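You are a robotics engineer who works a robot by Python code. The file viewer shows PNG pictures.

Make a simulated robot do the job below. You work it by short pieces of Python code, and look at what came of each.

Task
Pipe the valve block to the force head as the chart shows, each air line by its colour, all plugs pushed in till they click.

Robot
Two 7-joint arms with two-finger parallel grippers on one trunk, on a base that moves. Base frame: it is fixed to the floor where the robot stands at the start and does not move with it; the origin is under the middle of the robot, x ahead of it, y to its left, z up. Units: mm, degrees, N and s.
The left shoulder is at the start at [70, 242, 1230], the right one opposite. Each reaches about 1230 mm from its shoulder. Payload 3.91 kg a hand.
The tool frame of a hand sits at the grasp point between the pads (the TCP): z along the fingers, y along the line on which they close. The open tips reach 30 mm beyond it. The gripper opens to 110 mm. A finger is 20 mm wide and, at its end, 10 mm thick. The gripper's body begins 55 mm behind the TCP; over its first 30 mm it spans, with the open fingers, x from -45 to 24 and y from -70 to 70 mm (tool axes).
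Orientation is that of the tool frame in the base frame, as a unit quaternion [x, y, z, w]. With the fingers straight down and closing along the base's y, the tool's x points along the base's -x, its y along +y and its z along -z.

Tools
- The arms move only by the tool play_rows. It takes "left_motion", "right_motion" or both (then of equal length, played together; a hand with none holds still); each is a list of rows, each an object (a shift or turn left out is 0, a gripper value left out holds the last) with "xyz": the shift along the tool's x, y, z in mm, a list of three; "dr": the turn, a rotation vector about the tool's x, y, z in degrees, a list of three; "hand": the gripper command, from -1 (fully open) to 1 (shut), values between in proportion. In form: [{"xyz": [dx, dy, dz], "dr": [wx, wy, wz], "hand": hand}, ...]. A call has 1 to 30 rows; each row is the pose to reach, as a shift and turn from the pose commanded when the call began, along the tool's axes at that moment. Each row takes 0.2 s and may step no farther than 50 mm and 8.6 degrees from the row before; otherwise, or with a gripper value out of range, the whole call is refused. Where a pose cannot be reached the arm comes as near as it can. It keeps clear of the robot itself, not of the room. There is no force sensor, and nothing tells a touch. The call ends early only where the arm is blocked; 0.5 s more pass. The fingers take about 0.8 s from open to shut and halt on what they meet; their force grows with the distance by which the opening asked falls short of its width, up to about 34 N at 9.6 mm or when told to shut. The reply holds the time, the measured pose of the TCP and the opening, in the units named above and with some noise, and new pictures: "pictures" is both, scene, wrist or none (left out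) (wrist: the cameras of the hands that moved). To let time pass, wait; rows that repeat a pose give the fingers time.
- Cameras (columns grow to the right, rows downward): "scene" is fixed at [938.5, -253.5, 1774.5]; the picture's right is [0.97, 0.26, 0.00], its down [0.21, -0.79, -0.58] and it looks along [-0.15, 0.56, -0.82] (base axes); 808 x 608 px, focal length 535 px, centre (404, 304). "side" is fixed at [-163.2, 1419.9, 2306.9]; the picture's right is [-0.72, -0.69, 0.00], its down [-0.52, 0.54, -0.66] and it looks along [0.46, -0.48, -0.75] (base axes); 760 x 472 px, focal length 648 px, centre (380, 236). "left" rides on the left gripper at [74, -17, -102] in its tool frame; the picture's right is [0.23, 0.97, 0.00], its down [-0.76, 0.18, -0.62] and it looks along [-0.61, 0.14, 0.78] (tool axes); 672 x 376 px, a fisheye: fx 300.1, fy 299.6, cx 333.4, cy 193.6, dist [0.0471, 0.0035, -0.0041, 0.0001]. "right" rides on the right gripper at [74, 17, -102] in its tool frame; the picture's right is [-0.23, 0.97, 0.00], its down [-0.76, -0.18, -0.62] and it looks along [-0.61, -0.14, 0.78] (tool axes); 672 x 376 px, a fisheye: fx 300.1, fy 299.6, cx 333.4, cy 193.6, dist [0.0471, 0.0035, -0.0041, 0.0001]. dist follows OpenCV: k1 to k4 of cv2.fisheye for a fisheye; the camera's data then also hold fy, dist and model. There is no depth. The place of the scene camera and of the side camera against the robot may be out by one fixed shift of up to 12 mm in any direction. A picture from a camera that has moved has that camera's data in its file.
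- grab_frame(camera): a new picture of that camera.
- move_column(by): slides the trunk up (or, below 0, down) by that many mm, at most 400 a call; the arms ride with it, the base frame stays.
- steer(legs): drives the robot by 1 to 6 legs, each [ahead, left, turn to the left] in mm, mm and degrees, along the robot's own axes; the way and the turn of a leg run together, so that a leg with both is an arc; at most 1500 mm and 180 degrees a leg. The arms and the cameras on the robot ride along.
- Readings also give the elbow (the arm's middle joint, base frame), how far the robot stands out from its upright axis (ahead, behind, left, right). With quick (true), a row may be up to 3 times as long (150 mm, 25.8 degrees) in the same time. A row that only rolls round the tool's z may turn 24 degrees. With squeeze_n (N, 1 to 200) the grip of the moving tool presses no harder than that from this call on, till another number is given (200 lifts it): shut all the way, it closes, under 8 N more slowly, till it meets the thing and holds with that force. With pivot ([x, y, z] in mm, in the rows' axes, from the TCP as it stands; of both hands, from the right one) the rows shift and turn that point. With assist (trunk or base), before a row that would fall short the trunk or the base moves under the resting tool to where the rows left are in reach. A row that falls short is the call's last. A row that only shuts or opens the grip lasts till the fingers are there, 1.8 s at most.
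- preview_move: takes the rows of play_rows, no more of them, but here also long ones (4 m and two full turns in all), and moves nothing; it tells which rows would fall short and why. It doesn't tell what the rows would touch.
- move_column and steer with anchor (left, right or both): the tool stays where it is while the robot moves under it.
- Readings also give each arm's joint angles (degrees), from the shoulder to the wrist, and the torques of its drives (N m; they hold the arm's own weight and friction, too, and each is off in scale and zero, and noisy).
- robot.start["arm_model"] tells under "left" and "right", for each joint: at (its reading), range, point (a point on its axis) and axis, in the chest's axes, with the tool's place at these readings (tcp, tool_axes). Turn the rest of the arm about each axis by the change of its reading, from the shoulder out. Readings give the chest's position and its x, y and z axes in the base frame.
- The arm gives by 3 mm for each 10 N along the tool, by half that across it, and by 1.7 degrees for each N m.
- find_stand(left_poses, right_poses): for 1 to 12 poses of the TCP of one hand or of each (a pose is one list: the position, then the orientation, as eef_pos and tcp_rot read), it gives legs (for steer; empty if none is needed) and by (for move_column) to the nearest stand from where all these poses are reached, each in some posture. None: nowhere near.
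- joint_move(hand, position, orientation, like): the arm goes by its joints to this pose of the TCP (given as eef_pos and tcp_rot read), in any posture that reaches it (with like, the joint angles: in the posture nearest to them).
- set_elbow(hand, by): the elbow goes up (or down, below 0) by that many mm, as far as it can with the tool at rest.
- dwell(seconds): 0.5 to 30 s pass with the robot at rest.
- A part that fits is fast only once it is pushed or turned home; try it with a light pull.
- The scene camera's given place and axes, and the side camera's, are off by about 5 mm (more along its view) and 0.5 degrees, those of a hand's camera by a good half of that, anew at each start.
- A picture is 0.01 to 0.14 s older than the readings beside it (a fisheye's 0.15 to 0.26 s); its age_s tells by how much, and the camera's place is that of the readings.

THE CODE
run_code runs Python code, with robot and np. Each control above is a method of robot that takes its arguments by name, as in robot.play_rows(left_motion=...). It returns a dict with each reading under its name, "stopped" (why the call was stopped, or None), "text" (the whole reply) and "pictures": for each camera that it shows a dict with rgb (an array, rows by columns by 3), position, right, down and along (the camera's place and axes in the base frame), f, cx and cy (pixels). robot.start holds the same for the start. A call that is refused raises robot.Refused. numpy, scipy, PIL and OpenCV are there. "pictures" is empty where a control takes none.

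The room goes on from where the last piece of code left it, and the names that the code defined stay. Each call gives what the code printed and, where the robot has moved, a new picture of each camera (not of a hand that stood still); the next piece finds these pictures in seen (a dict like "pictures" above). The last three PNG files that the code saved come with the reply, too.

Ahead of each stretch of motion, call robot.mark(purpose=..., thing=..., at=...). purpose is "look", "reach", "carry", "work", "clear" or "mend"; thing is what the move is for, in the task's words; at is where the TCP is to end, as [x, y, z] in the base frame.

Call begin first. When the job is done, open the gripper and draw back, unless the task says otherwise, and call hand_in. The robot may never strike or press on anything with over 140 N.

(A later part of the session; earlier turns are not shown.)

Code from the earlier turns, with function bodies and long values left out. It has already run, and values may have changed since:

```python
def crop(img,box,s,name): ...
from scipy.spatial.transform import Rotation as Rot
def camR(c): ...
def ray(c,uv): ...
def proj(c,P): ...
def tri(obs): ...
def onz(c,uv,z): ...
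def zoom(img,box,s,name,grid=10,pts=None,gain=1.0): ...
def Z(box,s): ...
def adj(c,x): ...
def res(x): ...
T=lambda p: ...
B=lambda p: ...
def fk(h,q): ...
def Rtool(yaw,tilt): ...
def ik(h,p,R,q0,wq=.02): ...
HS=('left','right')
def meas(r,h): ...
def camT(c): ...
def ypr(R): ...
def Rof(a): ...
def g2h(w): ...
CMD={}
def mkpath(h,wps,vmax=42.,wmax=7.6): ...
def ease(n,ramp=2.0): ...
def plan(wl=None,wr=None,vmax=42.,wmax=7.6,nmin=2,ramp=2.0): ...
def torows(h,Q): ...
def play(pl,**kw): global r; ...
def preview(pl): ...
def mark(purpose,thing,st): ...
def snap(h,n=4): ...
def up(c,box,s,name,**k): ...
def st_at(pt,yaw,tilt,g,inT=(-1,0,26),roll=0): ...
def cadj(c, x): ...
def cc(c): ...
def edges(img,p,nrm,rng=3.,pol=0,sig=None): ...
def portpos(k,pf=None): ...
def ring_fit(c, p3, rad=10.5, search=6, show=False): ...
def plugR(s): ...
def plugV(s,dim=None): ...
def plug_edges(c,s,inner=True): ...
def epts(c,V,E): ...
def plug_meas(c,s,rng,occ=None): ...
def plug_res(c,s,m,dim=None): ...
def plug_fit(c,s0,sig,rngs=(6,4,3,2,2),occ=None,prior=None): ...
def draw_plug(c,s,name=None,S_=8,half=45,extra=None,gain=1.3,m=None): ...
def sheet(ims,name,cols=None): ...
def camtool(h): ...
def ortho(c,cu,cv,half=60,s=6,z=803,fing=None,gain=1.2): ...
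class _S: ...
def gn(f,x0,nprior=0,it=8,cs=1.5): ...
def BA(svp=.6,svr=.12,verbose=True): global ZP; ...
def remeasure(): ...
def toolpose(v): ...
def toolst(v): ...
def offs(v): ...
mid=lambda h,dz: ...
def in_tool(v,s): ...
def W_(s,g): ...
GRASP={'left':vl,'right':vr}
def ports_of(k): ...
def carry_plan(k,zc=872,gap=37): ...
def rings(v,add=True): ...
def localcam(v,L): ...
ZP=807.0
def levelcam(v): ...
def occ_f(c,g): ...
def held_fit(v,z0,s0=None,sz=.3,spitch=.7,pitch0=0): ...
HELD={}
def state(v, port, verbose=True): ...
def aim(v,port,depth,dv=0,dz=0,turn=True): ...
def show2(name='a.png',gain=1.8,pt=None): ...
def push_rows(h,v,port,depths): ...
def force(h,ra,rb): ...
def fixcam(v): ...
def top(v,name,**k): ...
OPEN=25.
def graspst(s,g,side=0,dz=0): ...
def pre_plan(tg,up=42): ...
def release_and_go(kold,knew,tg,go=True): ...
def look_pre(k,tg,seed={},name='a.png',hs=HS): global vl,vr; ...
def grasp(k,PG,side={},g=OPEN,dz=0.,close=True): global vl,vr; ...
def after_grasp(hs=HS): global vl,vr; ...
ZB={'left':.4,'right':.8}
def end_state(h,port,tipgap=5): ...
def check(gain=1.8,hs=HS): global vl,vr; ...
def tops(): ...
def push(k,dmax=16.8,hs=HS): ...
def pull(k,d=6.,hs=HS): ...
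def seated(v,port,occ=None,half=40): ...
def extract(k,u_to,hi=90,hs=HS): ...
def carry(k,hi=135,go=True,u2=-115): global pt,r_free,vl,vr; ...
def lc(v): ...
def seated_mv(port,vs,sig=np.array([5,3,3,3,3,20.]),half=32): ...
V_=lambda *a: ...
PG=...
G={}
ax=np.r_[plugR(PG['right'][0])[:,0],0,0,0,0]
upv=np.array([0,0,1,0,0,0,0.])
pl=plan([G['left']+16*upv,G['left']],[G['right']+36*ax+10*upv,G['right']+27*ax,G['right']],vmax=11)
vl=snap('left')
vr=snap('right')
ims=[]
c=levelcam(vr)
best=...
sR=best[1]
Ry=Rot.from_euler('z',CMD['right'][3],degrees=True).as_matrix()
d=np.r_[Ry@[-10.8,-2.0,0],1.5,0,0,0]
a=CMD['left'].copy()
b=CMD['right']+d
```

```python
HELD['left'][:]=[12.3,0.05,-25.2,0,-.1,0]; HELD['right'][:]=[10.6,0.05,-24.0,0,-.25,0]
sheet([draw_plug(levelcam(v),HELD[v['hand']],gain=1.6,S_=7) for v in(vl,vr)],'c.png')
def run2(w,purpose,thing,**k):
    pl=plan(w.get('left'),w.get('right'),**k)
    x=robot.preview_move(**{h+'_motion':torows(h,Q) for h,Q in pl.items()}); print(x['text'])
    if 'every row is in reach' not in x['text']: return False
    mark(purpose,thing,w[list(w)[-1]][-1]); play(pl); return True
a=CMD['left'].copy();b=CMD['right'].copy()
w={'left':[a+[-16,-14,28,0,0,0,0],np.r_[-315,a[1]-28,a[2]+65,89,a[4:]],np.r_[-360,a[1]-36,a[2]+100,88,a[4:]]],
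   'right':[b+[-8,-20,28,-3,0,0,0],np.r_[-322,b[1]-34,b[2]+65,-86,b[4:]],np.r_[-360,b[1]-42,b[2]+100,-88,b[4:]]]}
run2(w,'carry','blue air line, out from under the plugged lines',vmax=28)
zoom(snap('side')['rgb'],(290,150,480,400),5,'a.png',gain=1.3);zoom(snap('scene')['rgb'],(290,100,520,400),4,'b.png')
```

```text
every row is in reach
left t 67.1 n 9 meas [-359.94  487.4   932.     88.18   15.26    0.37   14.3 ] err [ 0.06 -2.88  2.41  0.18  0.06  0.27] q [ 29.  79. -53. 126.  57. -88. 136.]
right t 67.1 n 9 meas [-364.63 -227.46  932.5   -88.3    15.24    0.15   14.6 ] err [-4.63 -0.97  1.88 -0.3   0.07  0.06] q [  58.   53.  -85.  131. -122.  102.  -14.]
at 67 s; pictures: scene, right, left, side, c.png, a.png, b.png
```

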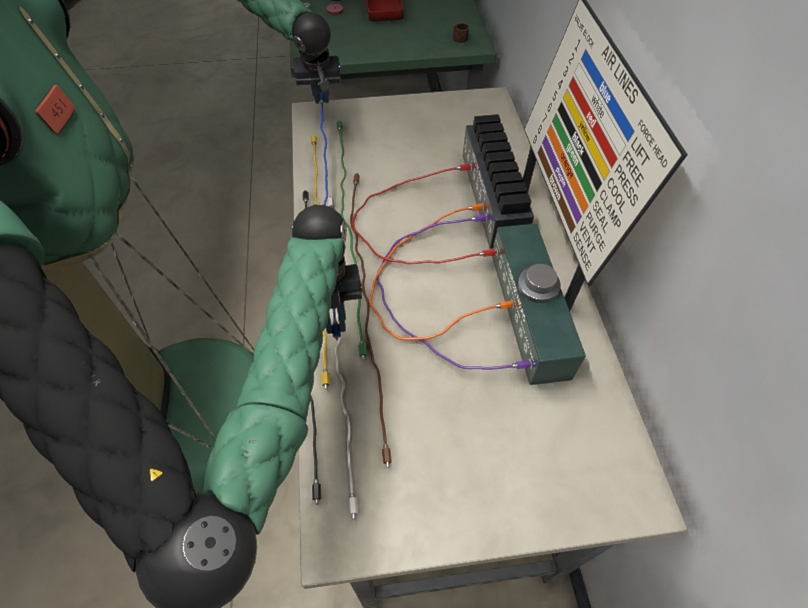

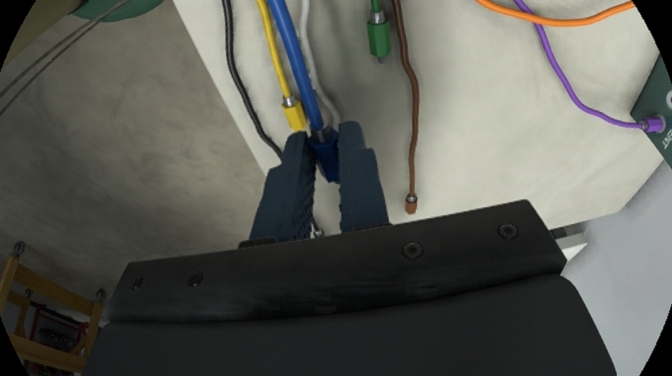

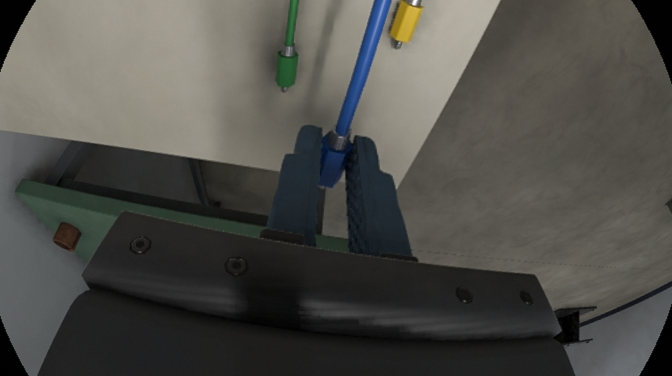

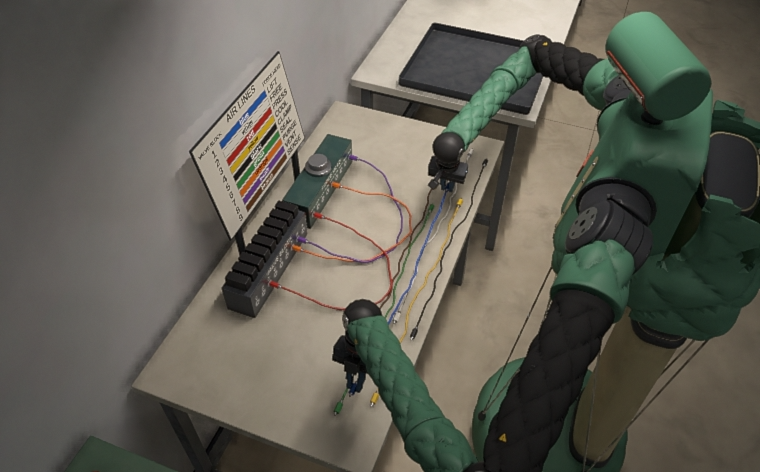

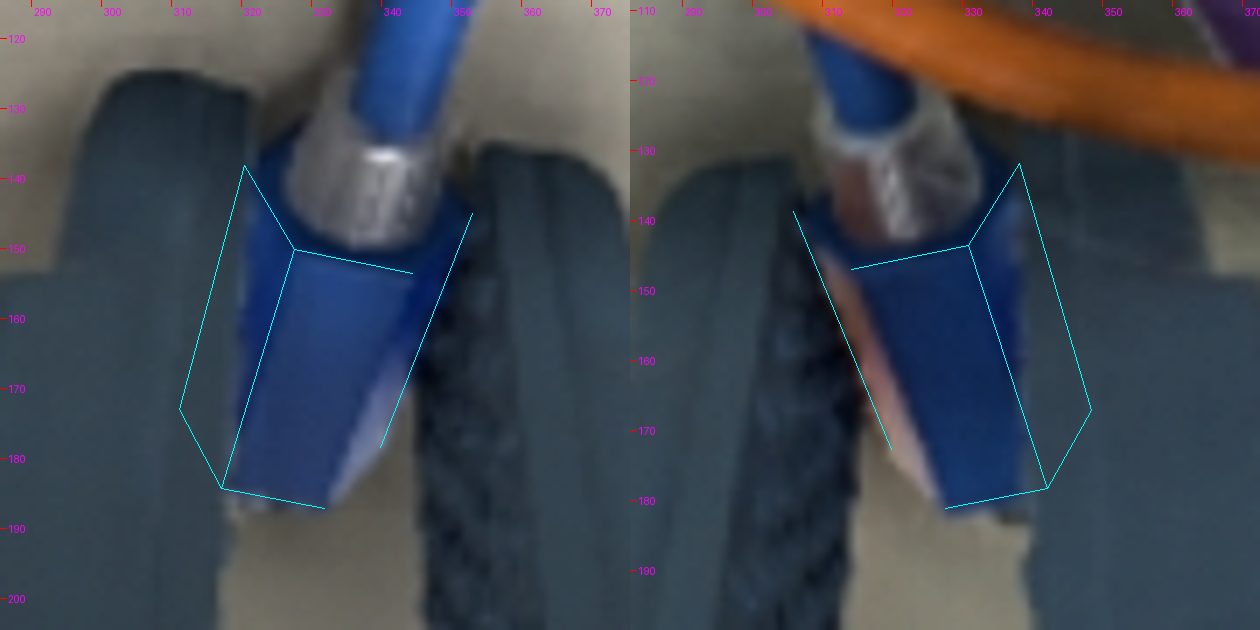

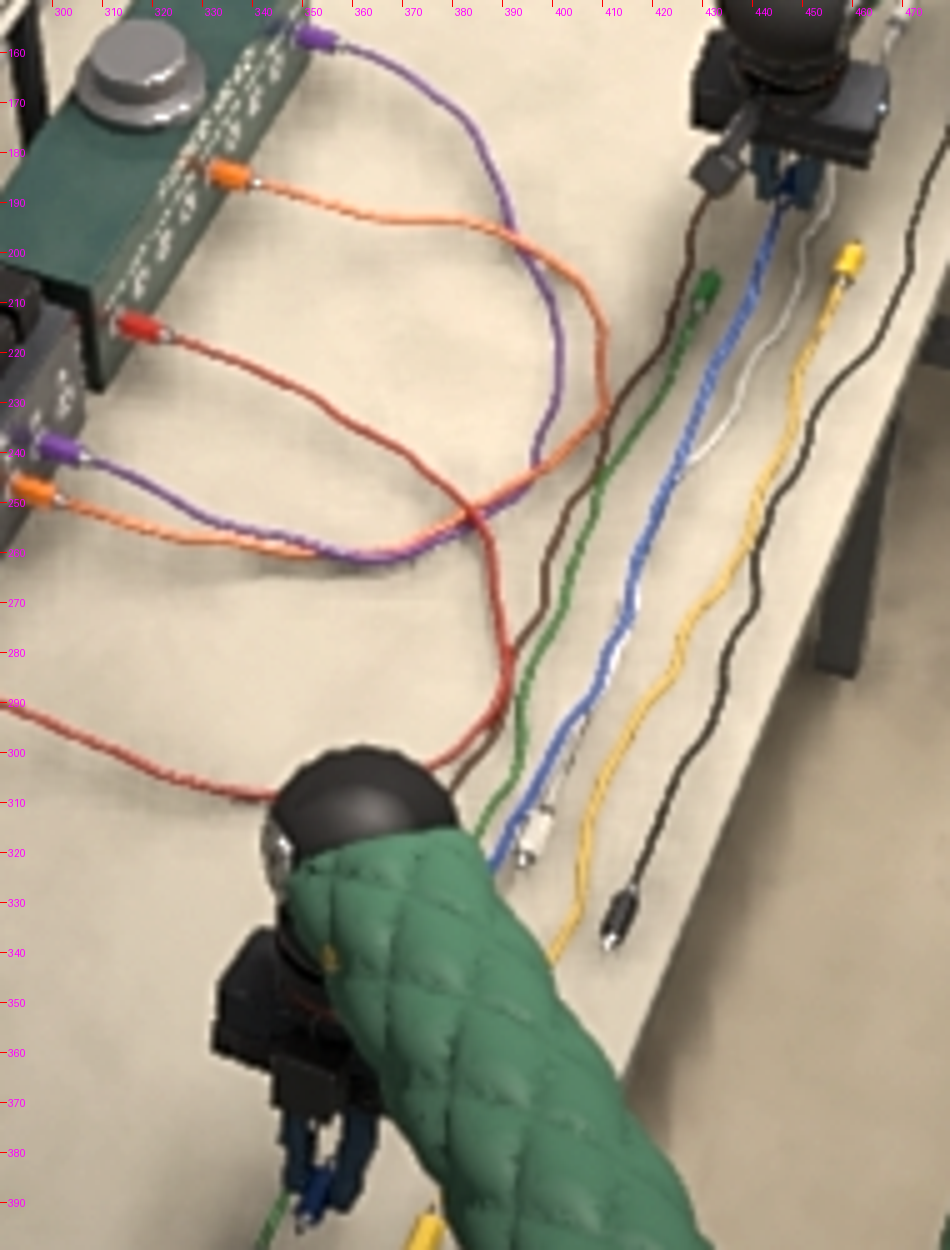

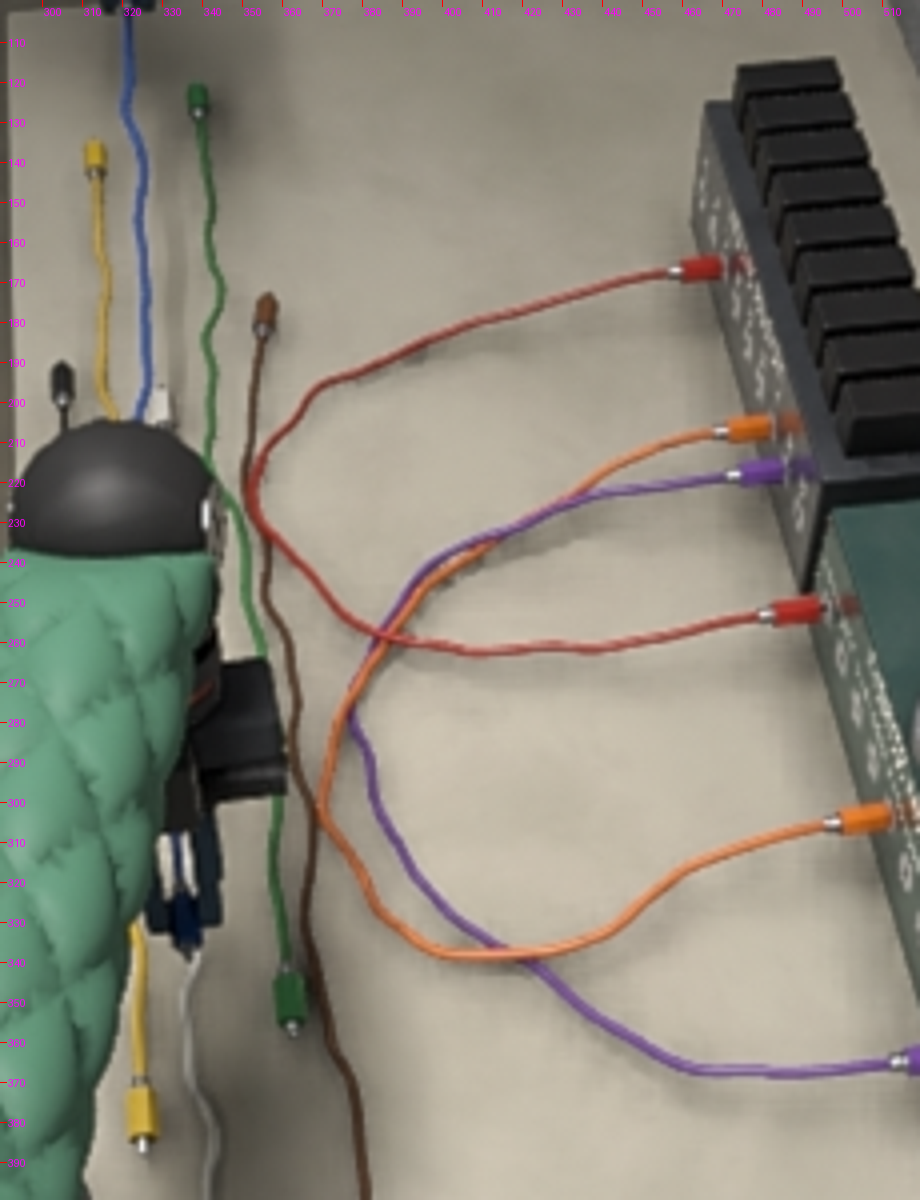

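```python
HELD['left'][0]+=.3;HELD['right'][0]+=.4
carry('blu');tops()
```

```text
every row is in reach 17
span [715. 711. 700. 686. 667. 642. 616. 590. 564. 537. 507. 475. 444. 416. 398. 394. 394.]
left t 71.0 n 17 meas [-37.17 323.95 871.3    0.42  15.21  -0.14  14.3 ] err [-0.05 -0.21  3.66  0.35  0.36 -0.14] q [ 50.  48. -64.  93.  54. -74.  42.]
right t 71.0 n 17 meas [-36.76 -70.47 871.8    0.    15.66   0.42  14.6 ] err [-3.79 -1.13  3.48 -0.37  0.31  0.42] q [  70.   30.  -93.   90. -123.   70. -114.]
left v1 rings 4 res 0.1 tip [-5.47 -0.88 -0.31] gap 15.47 yaw,pitch [0.24 0.05]
    home gap if centred 15.81 slip [-0.28  0.34  0.03  0.16 -0.    2.18] force [0. 0. 0.]
right h2 rings 6 res 0.41 tip [-5.1  -0.18  0.7 ] gap 15.1 yaw,pitch [-0.25  0.26]
    home gap if centred 14.33 slip [ 0.35 -0.1  -0.01 -0.65 -0.11  0.23] force [0. 0. 0.]
at 71 s; pictures: scene, right, left, side, a.png, b.png
```

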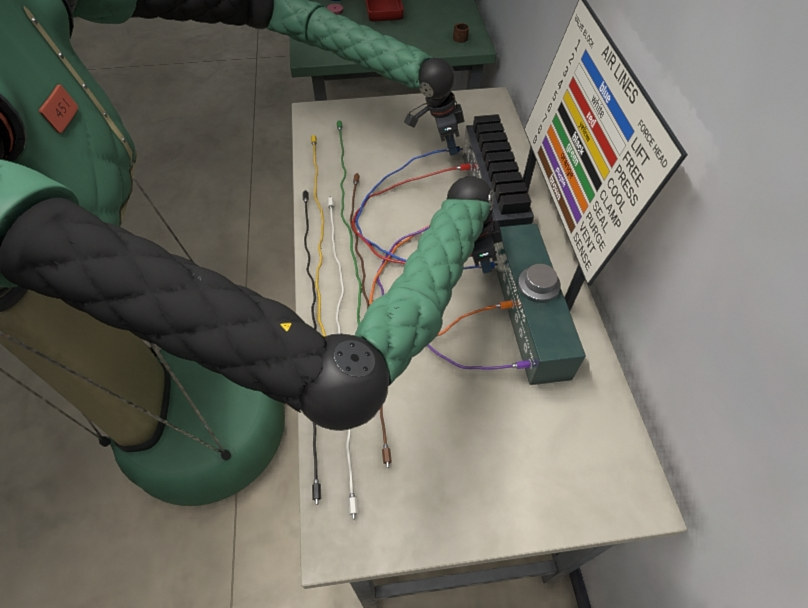

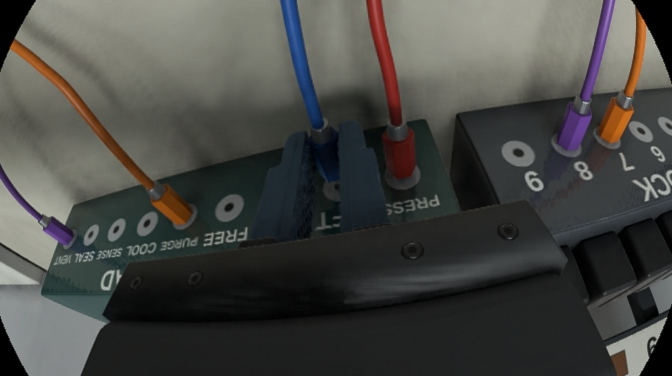

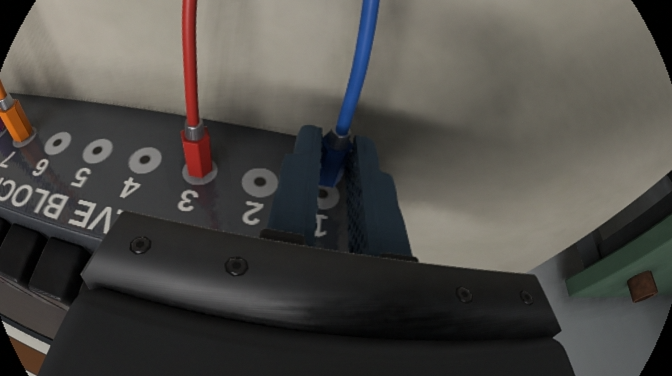

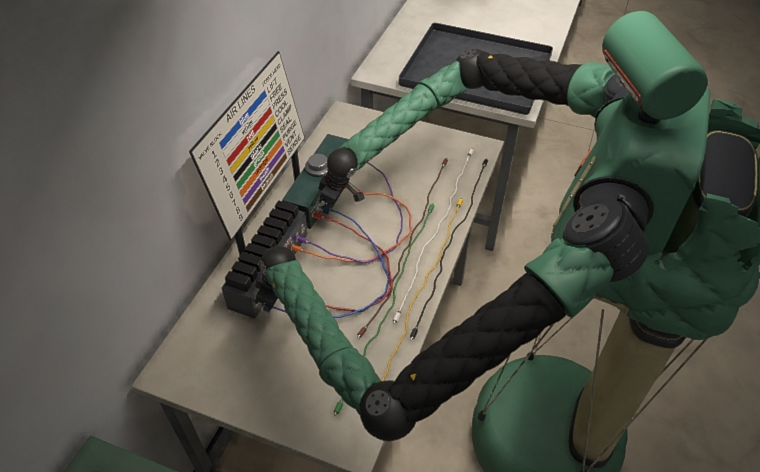

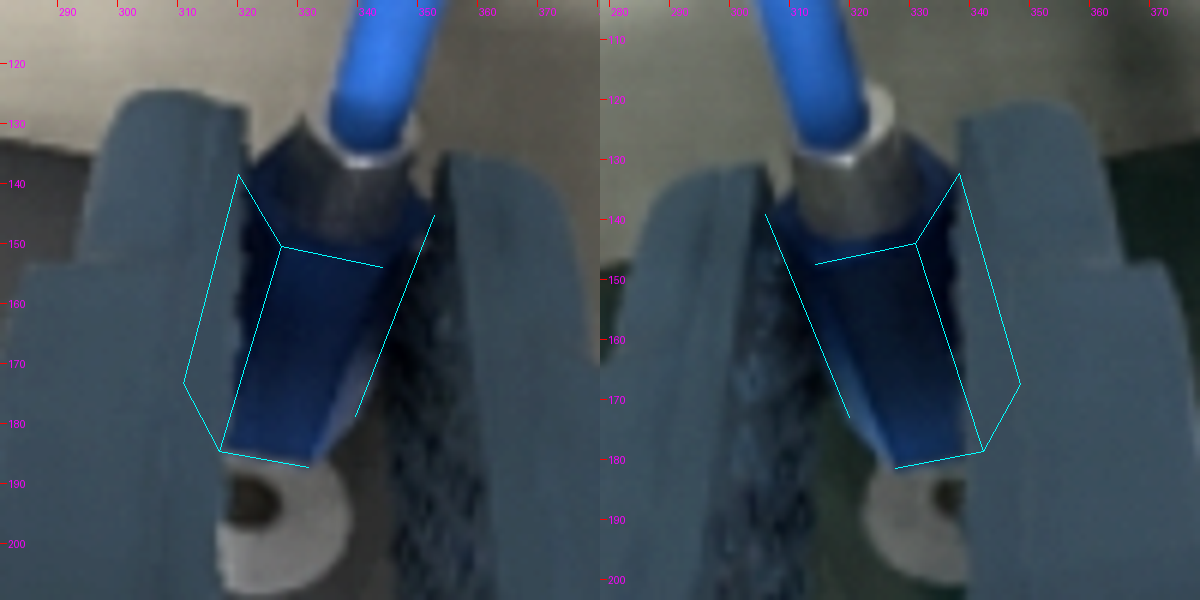

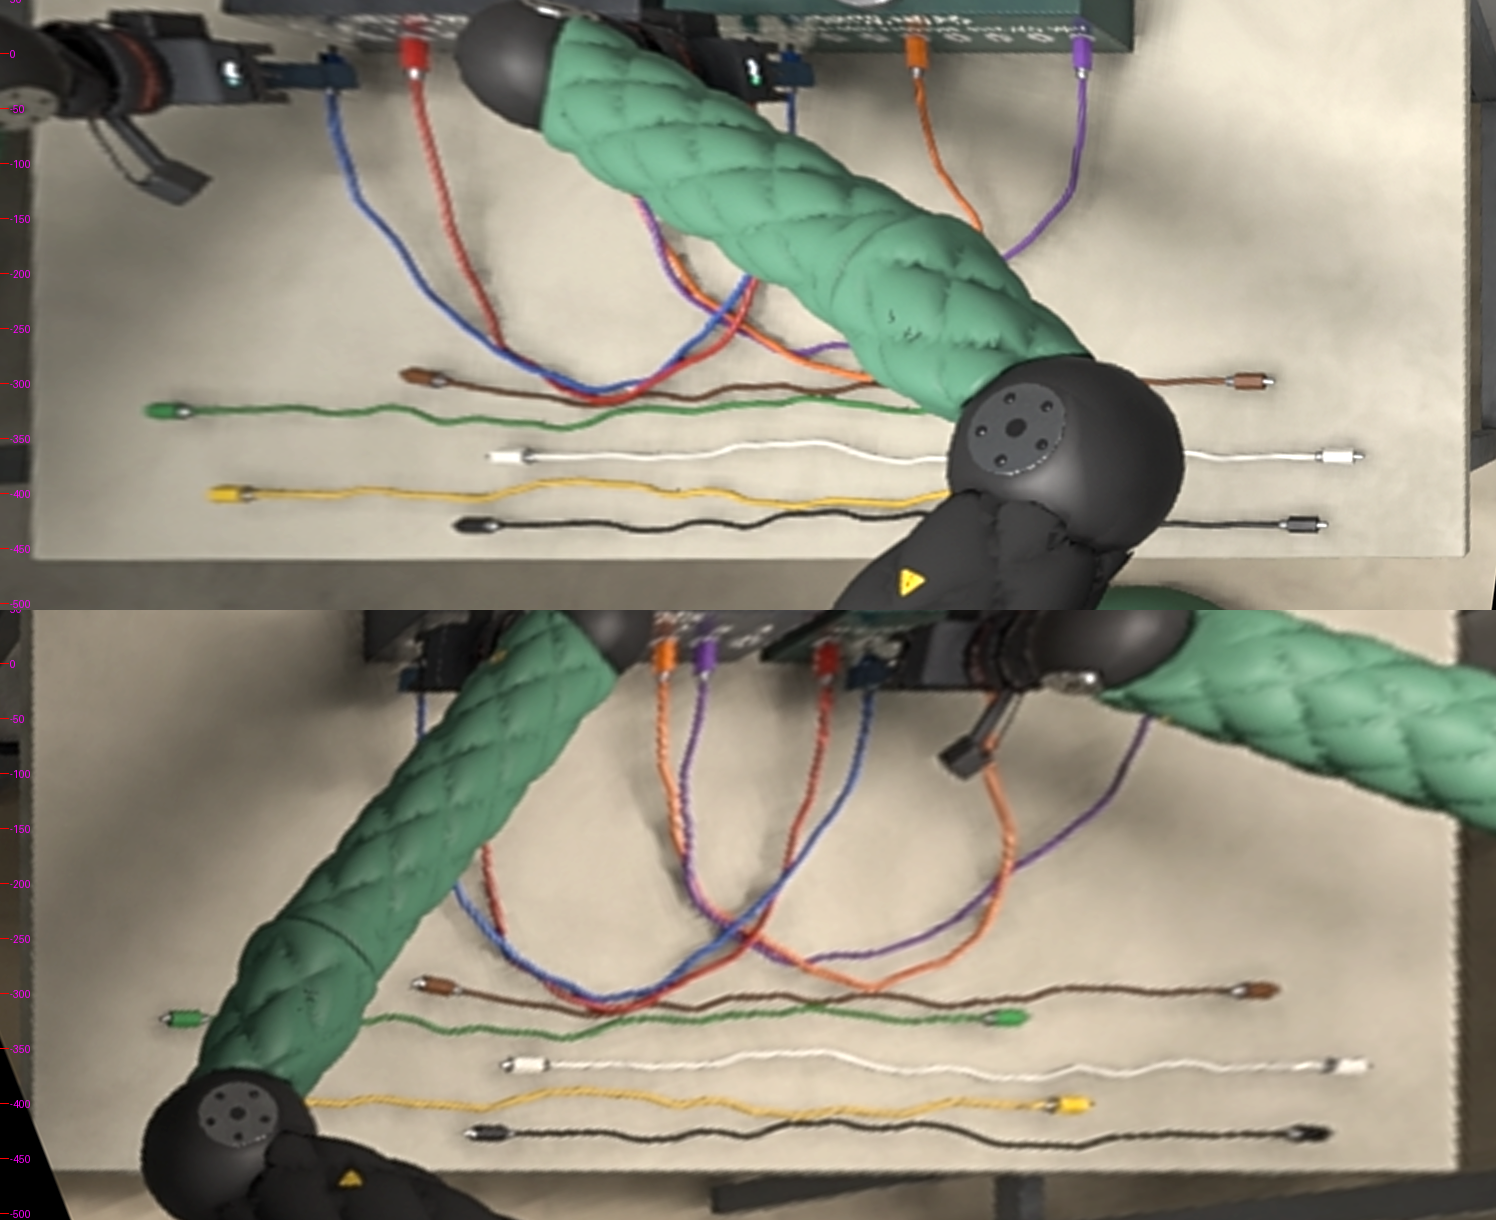

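```python
HELD['left'][1]+=.3
push('blu',dmax=16.3)
```

```text
left v1 rings 4 res 0.1 tip [-5.47 -0.58 -0.31] gap 15.47 yaw,pitch [0.24 0.05]
right h2 rings 6 res 0.41 tip [-5.1  -0.18  0.7 ] gap 15.1 yaw,pitch [-0.25  0.26]
left t 72.6 n 7 meas [-22.24 323.96 870.4    0.13  14.33   0.19  14.3 ] err [-6.91 -0.92  2.42  0.3  -0.85  0.19] q [ 52.  46. -65.  89.  55. -75.  40.]
right t 72.6 n 7 meas [-20.1  -72.04 870.4    0.51  14.03  -0.15  14.6 ] err [-8.64 -2.73  2.63 -0.11 -1.43 -0.15] q [  70.   29.  -92.   86. -120.   70. -117.]
left v1 rings 4 res 0.02 tip [10.1   0.28 -0.21] gap -0.1 yaw,pitch [ 0.09 -0.87]
    home gap if centred 0.13 slip [-0.33 -0.24  0.02  0.69  0.13  0.04] force [25.5  -1.9  -2.23]
right h2 rings 6 res 0.07 tip [ 9.07  0.1  -0.07] gap 0.93 yaw,pitch [ 0.3 -1.1]
    home gap if centred 1.0 slip [ 0.41 -0.12  0.03 -0.59  0.27 -1.12] force [24.72  5.24  1.11]
at 73 s; pictures: scene, right, left, side, a.png
```

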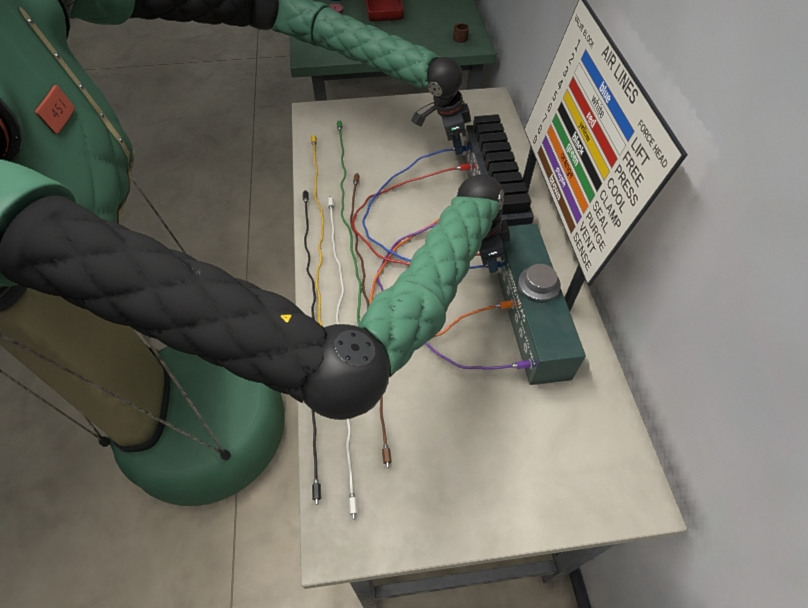

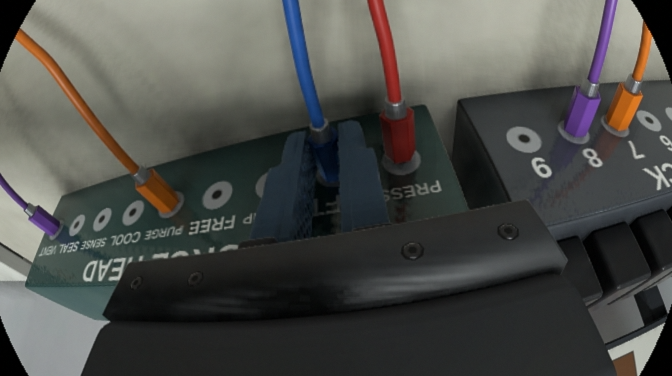

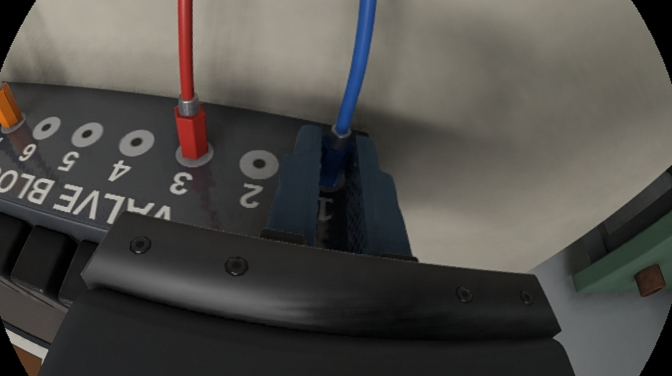

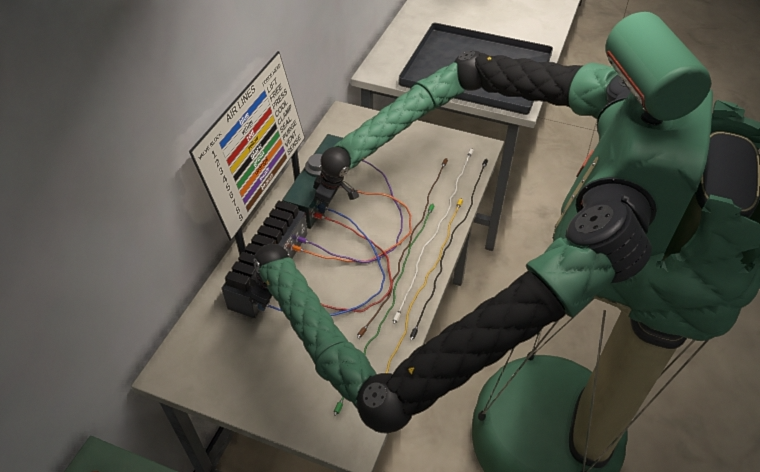

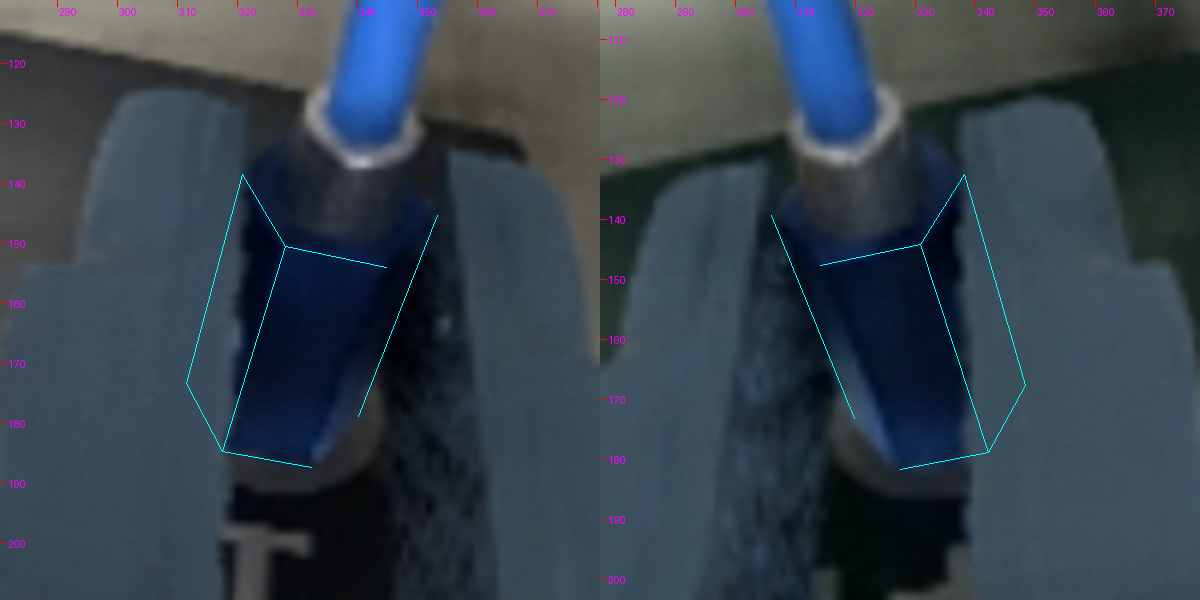

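```python
pull('blu',d=4.6); tops()
```

```text
left t 73.5 n 2 meas [-22.3  325.39 870.6    0.05  15.13   0.04  14.3 ] err [4.73 0.51 2.62 0.22 0.32 0.04] q [ 51.  47. -64.  91.  54. -74.  41.]
right t 73.5 n 2 meas [-21.85 -71.32 869.1    0.28  15.52   0.17  14.6 ] err [ 1.31 -2.01  1.33 -0.33  0.43  0.17] q [  70.   30.  -92.   88. -122.   70. -115.]
left v1 rings 4 res 0.05 tip [10.31  0.31 -0.27] gap -0.31 yaw,pitch [0.1 0.1]
    home gap if centred -0.01 slip [-0.2  -0.34  0.   -0.06  0.02 -0.32] force [-13.1   -0.98   2.79]
right h2 rings 6 res 0.06 tip [8.93 0.07 0.08] gap 1.07 yaw,pitch [0.33 0.25]
    home gap if centred 0.98 slip [ 0.41 -0.07  0.02 -0.84  0.18  0.11] force [-7.35 -1.54  3.53]
at 74 s; pictures: scene, side, a.png, b.png
```

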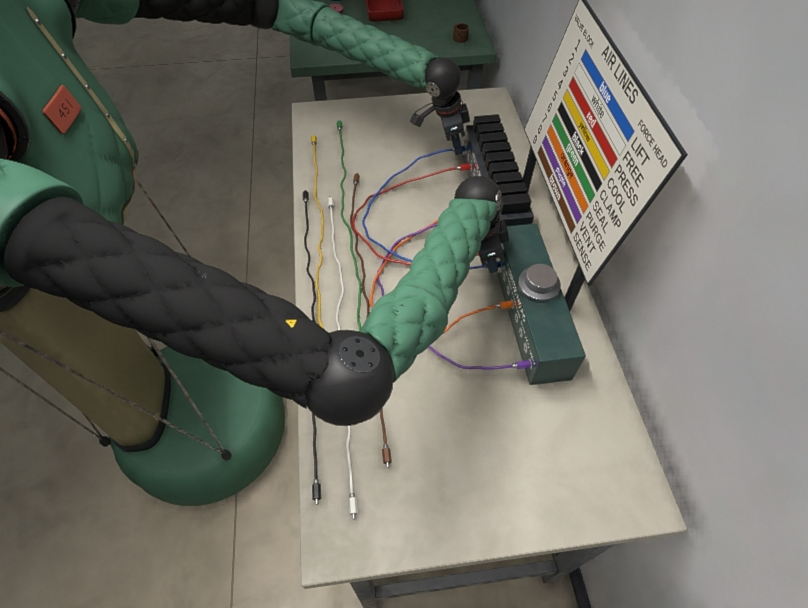

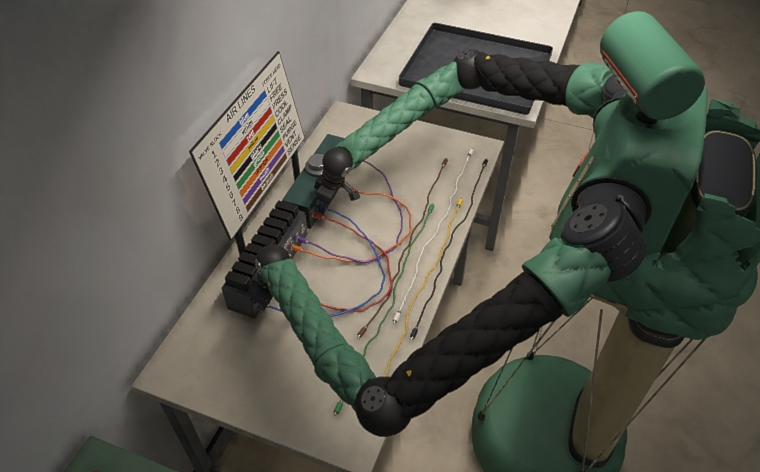

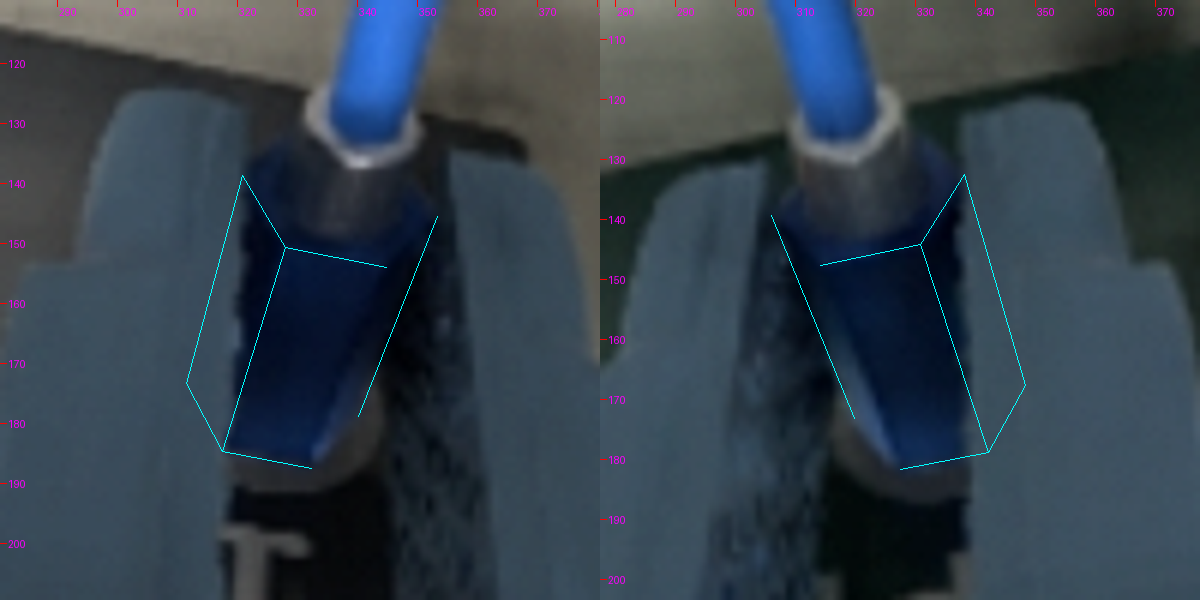

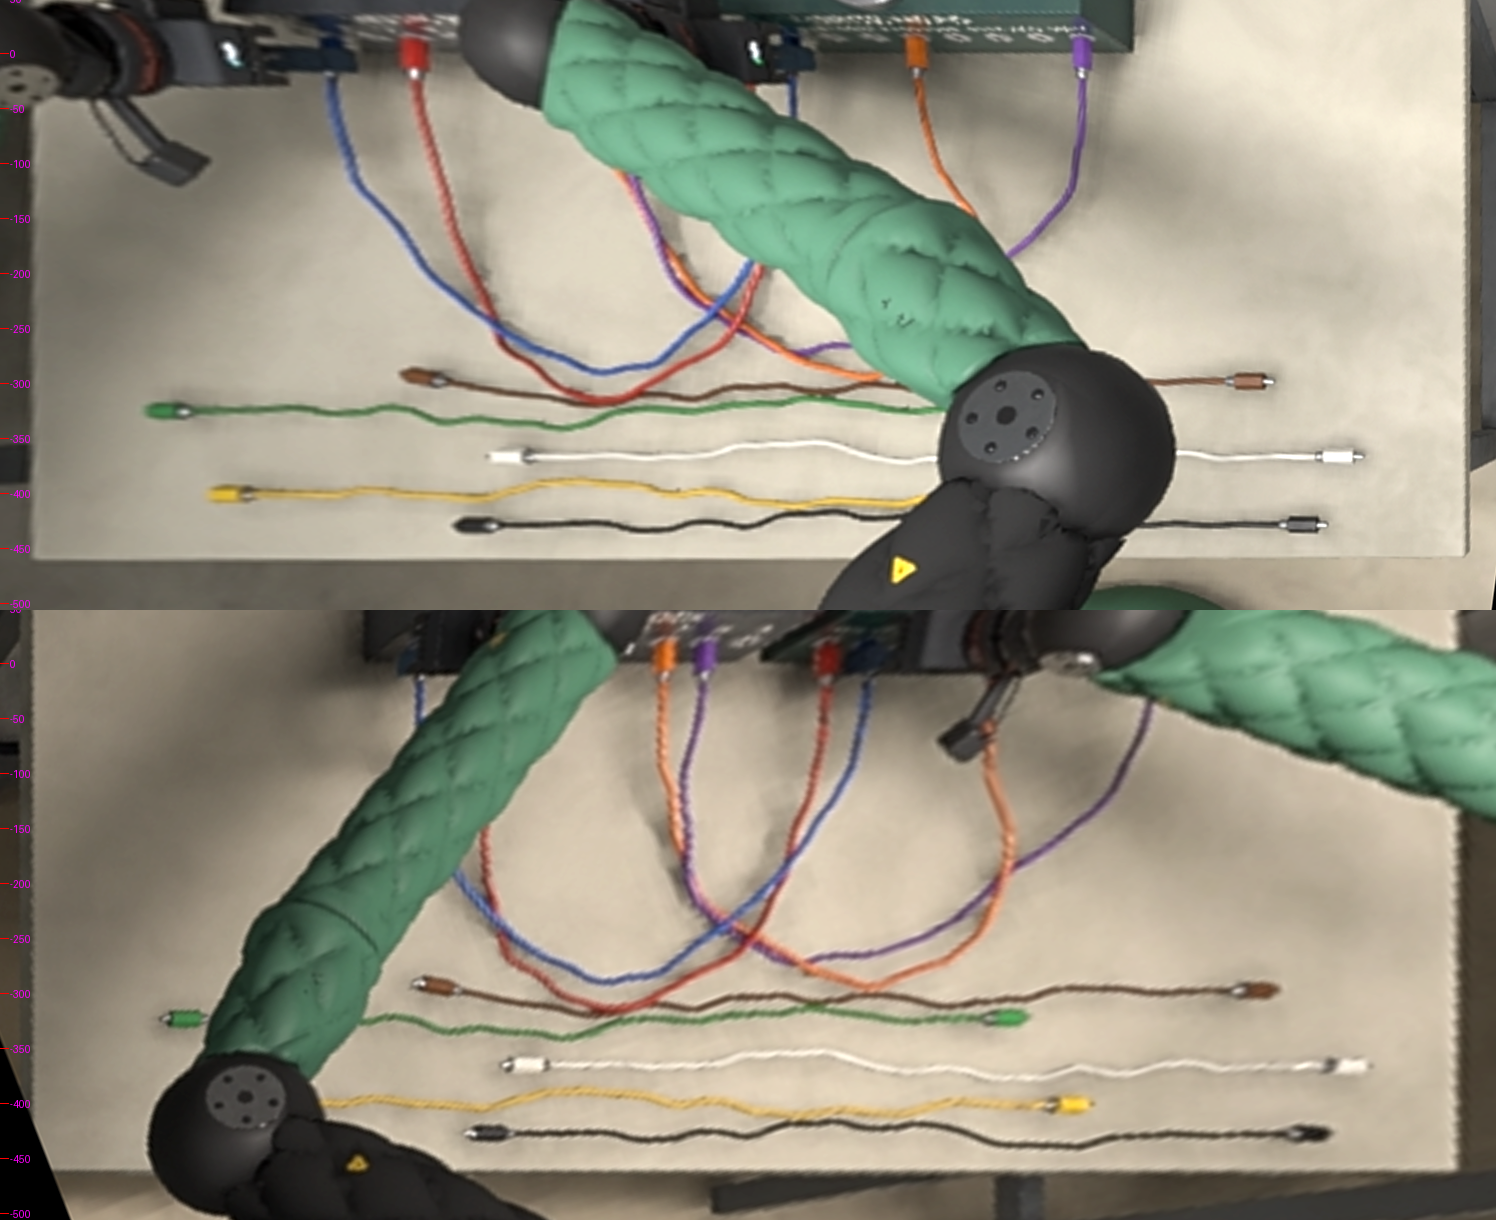

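```python
OFF={'left':np.array([-1.2,-.4,3.1,0,0,0]),'right':np.array([-2.8,-2.,1.6,0,0,0])}
tg={'left':np.array([-290,286,ZP,81,0,0.]),'right':np.array([-294,-455,ZP,-90,0,0.])}
if release_and_go('blu','brn',tg): PG=look_pre('brn',tg)
```

```text
every row is in reach
left t 74.9 n 1 meas [-27.19 324.81 871.2    0.06  14.99  -0.05  24.6 ] err [-0.16 -0.07  3.22  0.24  0.19 -0.05] q [ 51.  47. -65.  91.  54. -74.  41.]
right t 74.9 n 1 meas [-25.3  -72.06 870.7    0.38  14.92   0.16  24.8 ] err [-2.14 -2.75  2.93 -0.24 -0.17  0.16] q [  70.   30.  -92.   88. -121.   70. -116.]
left t 79.3 n 16 meas [-291.65  276.78  874.     81.22   15.2    -0.18   24.6 ] err [-1.36 -0.21  2.99  0.22  0.2  -0.18] q [  33.   51.  -57.  120.   44. -105.  138.]
right t 79.3 n 16 meas [-294.34 -446.59  874.1   -89.95   14.76    0.05   24.8 ] err [-3.14 -3.12  1.59  0.05 -0.24  0.05] q [  57.   70.  -86.  117. -123.   83.  -37.]
left plug [-291.78  286.68  807.     77.32    0.01   -0.  ] score 19.0 0.3 offs [-1.94  0.34  4.46  0.25  0.14 -0.12] [-1.36 -0.21  2.99  0.22  0.2  -0.18]
right plug [-292.52 -456.46  807.    -90.07   -0.01    0.  ] score 26.8 0.27 offs [-2.27 -2.27  1.95  0.08 -0.37  0.06] [-3.14 -3.12  1.59  0.05 -0.24  0.05]
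at 79 s; pictures: scene, right, left, side, a.png
```

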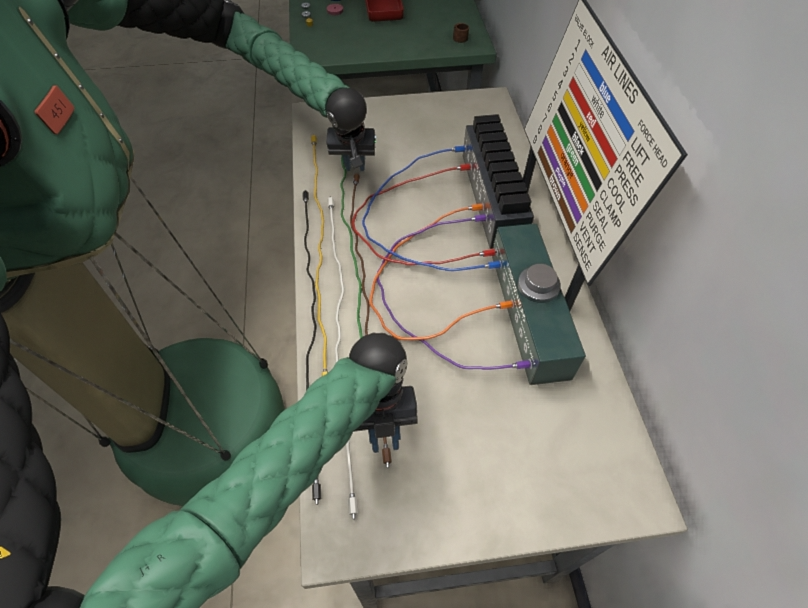

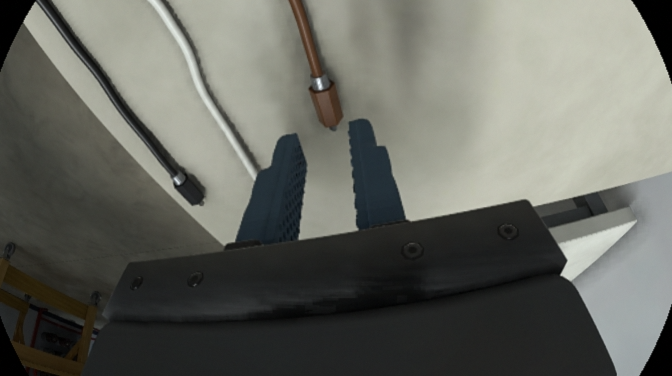

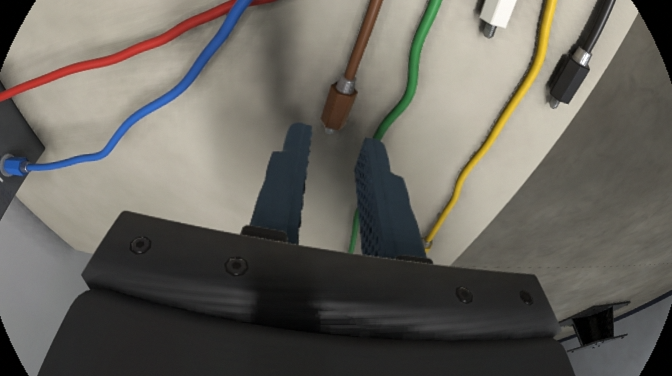

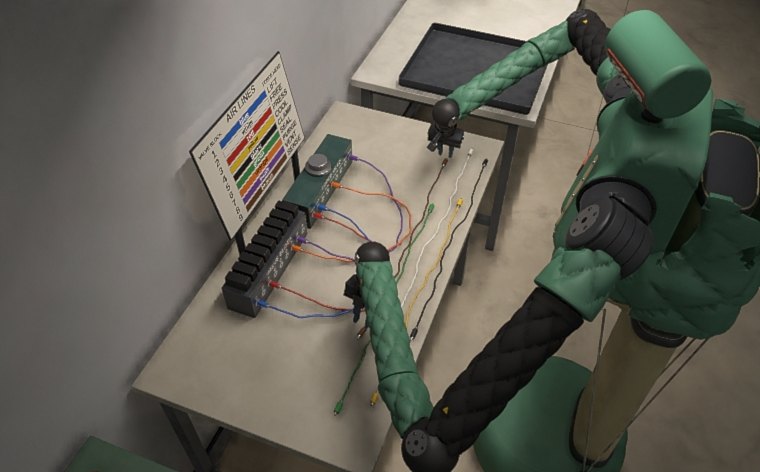

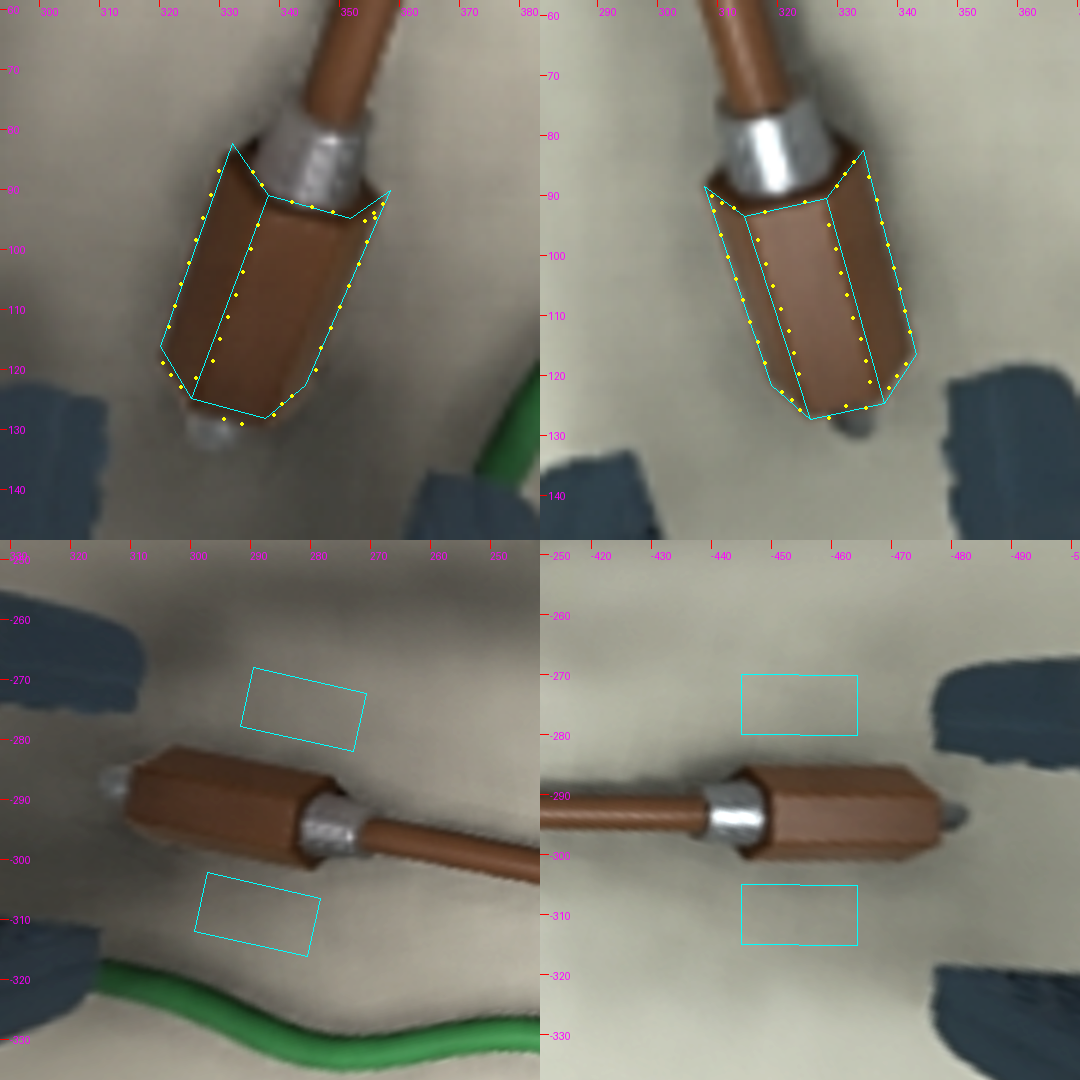

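```python
def plug_edges(c,s,inner=True):
    V=plugV(s);R=plugR(s);cp=c['position'];a=np.radians(np.arange(6)*60+30)
    fn=np.c_[0*a,np.cos(a),np.sin(a)]@R.T
    d=np.array([(cp-V[k])@fn[k]/np.linalg.norm(cp-V[k]) for k in range(6)]); vis=d>0; E=[]
    for k in range(6):
        if vis[k]!=vis[k-1] or (inner and d[k]>.12 and d[k-1]>.12): E+=[(k,k+6,t) for t in np.linspace(.12,.88,8)]
        if d[k]>.12: E+=[(k,(k+1)%6,t) for t in((.1,.2,.3,.45,.6,.75,.9) if d[k]>.3 else (.3,.5,.7))]
        if d[k]>.3: E+=[(k+6,(k+1)%6+6,t) for t in(.1,.2,.8,.9)]
    return np.array(E)
def held_fit(v,z0,s0=None,sz=.3,spitch=.5,pitch0=0):
    c=levelcam(v); best=None
    for x in(np.arange(5,14.1,1.5) if s0 is None else s0[0]+np.array([-1.5,0,1.5])):
        pr=np.array([x,0,z0,0,pitch0,0.]); st=pr.copy() if s0 is None else np.r_[x,s0[1:]]
        s,m,e=plug_fit(c,st,np.array([5,.4,sz,.5,spitch,5]),rngs=(2.5,2,1.5),occ=occ_f(c,v['grip']),prior=pr)
        sc=np.sum(m[3]*np.exp(-(plug_res(c,s,m)/m[3]/.5)**2))
        if best is None or sc>best[0]: best=(sc,s,m,e)
    return best[1],best[2],best[3],c
for i,z in((63+0,0),):
    pass
for h in HS: print('blue check',held_fit(GRASP[h],HELD[h][2])[0],HELD[h])
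PG['left'][0][1]+=.8
grasp('brn',PG,dz=.7)
```

```text
blue check [ 12.61   0.22 -25.18  -0.01   0.16  -1.  ] [ 12.6    0.35 -25.2    0.    -0.1    0.  ]
blue check [ 11.5    0.1  -24.03  -0.08   0.06   0.41] [ 11.     0.05 -24.     0.    -0.25   0.  ]
left t 81.4 n 8 meas [-292.89  279.02  833.7    77.13   14.79    0.32   14.6 ] err [-0.96  1.18  4.61  0.04 -0.04  0.17] q [  31.   50.  -59.  118.   41. -100.  134.]
right t 81.4 n 8 meas [-292.61 -444.49  832.4   -90.45   14.98   -0.01   14.3 ] err [-2.37  0.17  1.36 -0.31 -0.33  0.05] q [  55.   68.  -88.  114. -125.   81.  -36.]
left tcp z 833.04 held [  8.49   0.22 -25.58   0.18   0.44  -1.06] 0.19 34
right tcp z 832.12 held [ 10.76  -0.01 -24.26  -0.33   0.2    0.63] 0.29 27
at 81 s; pictures: scene, right, left, side, a.png
```

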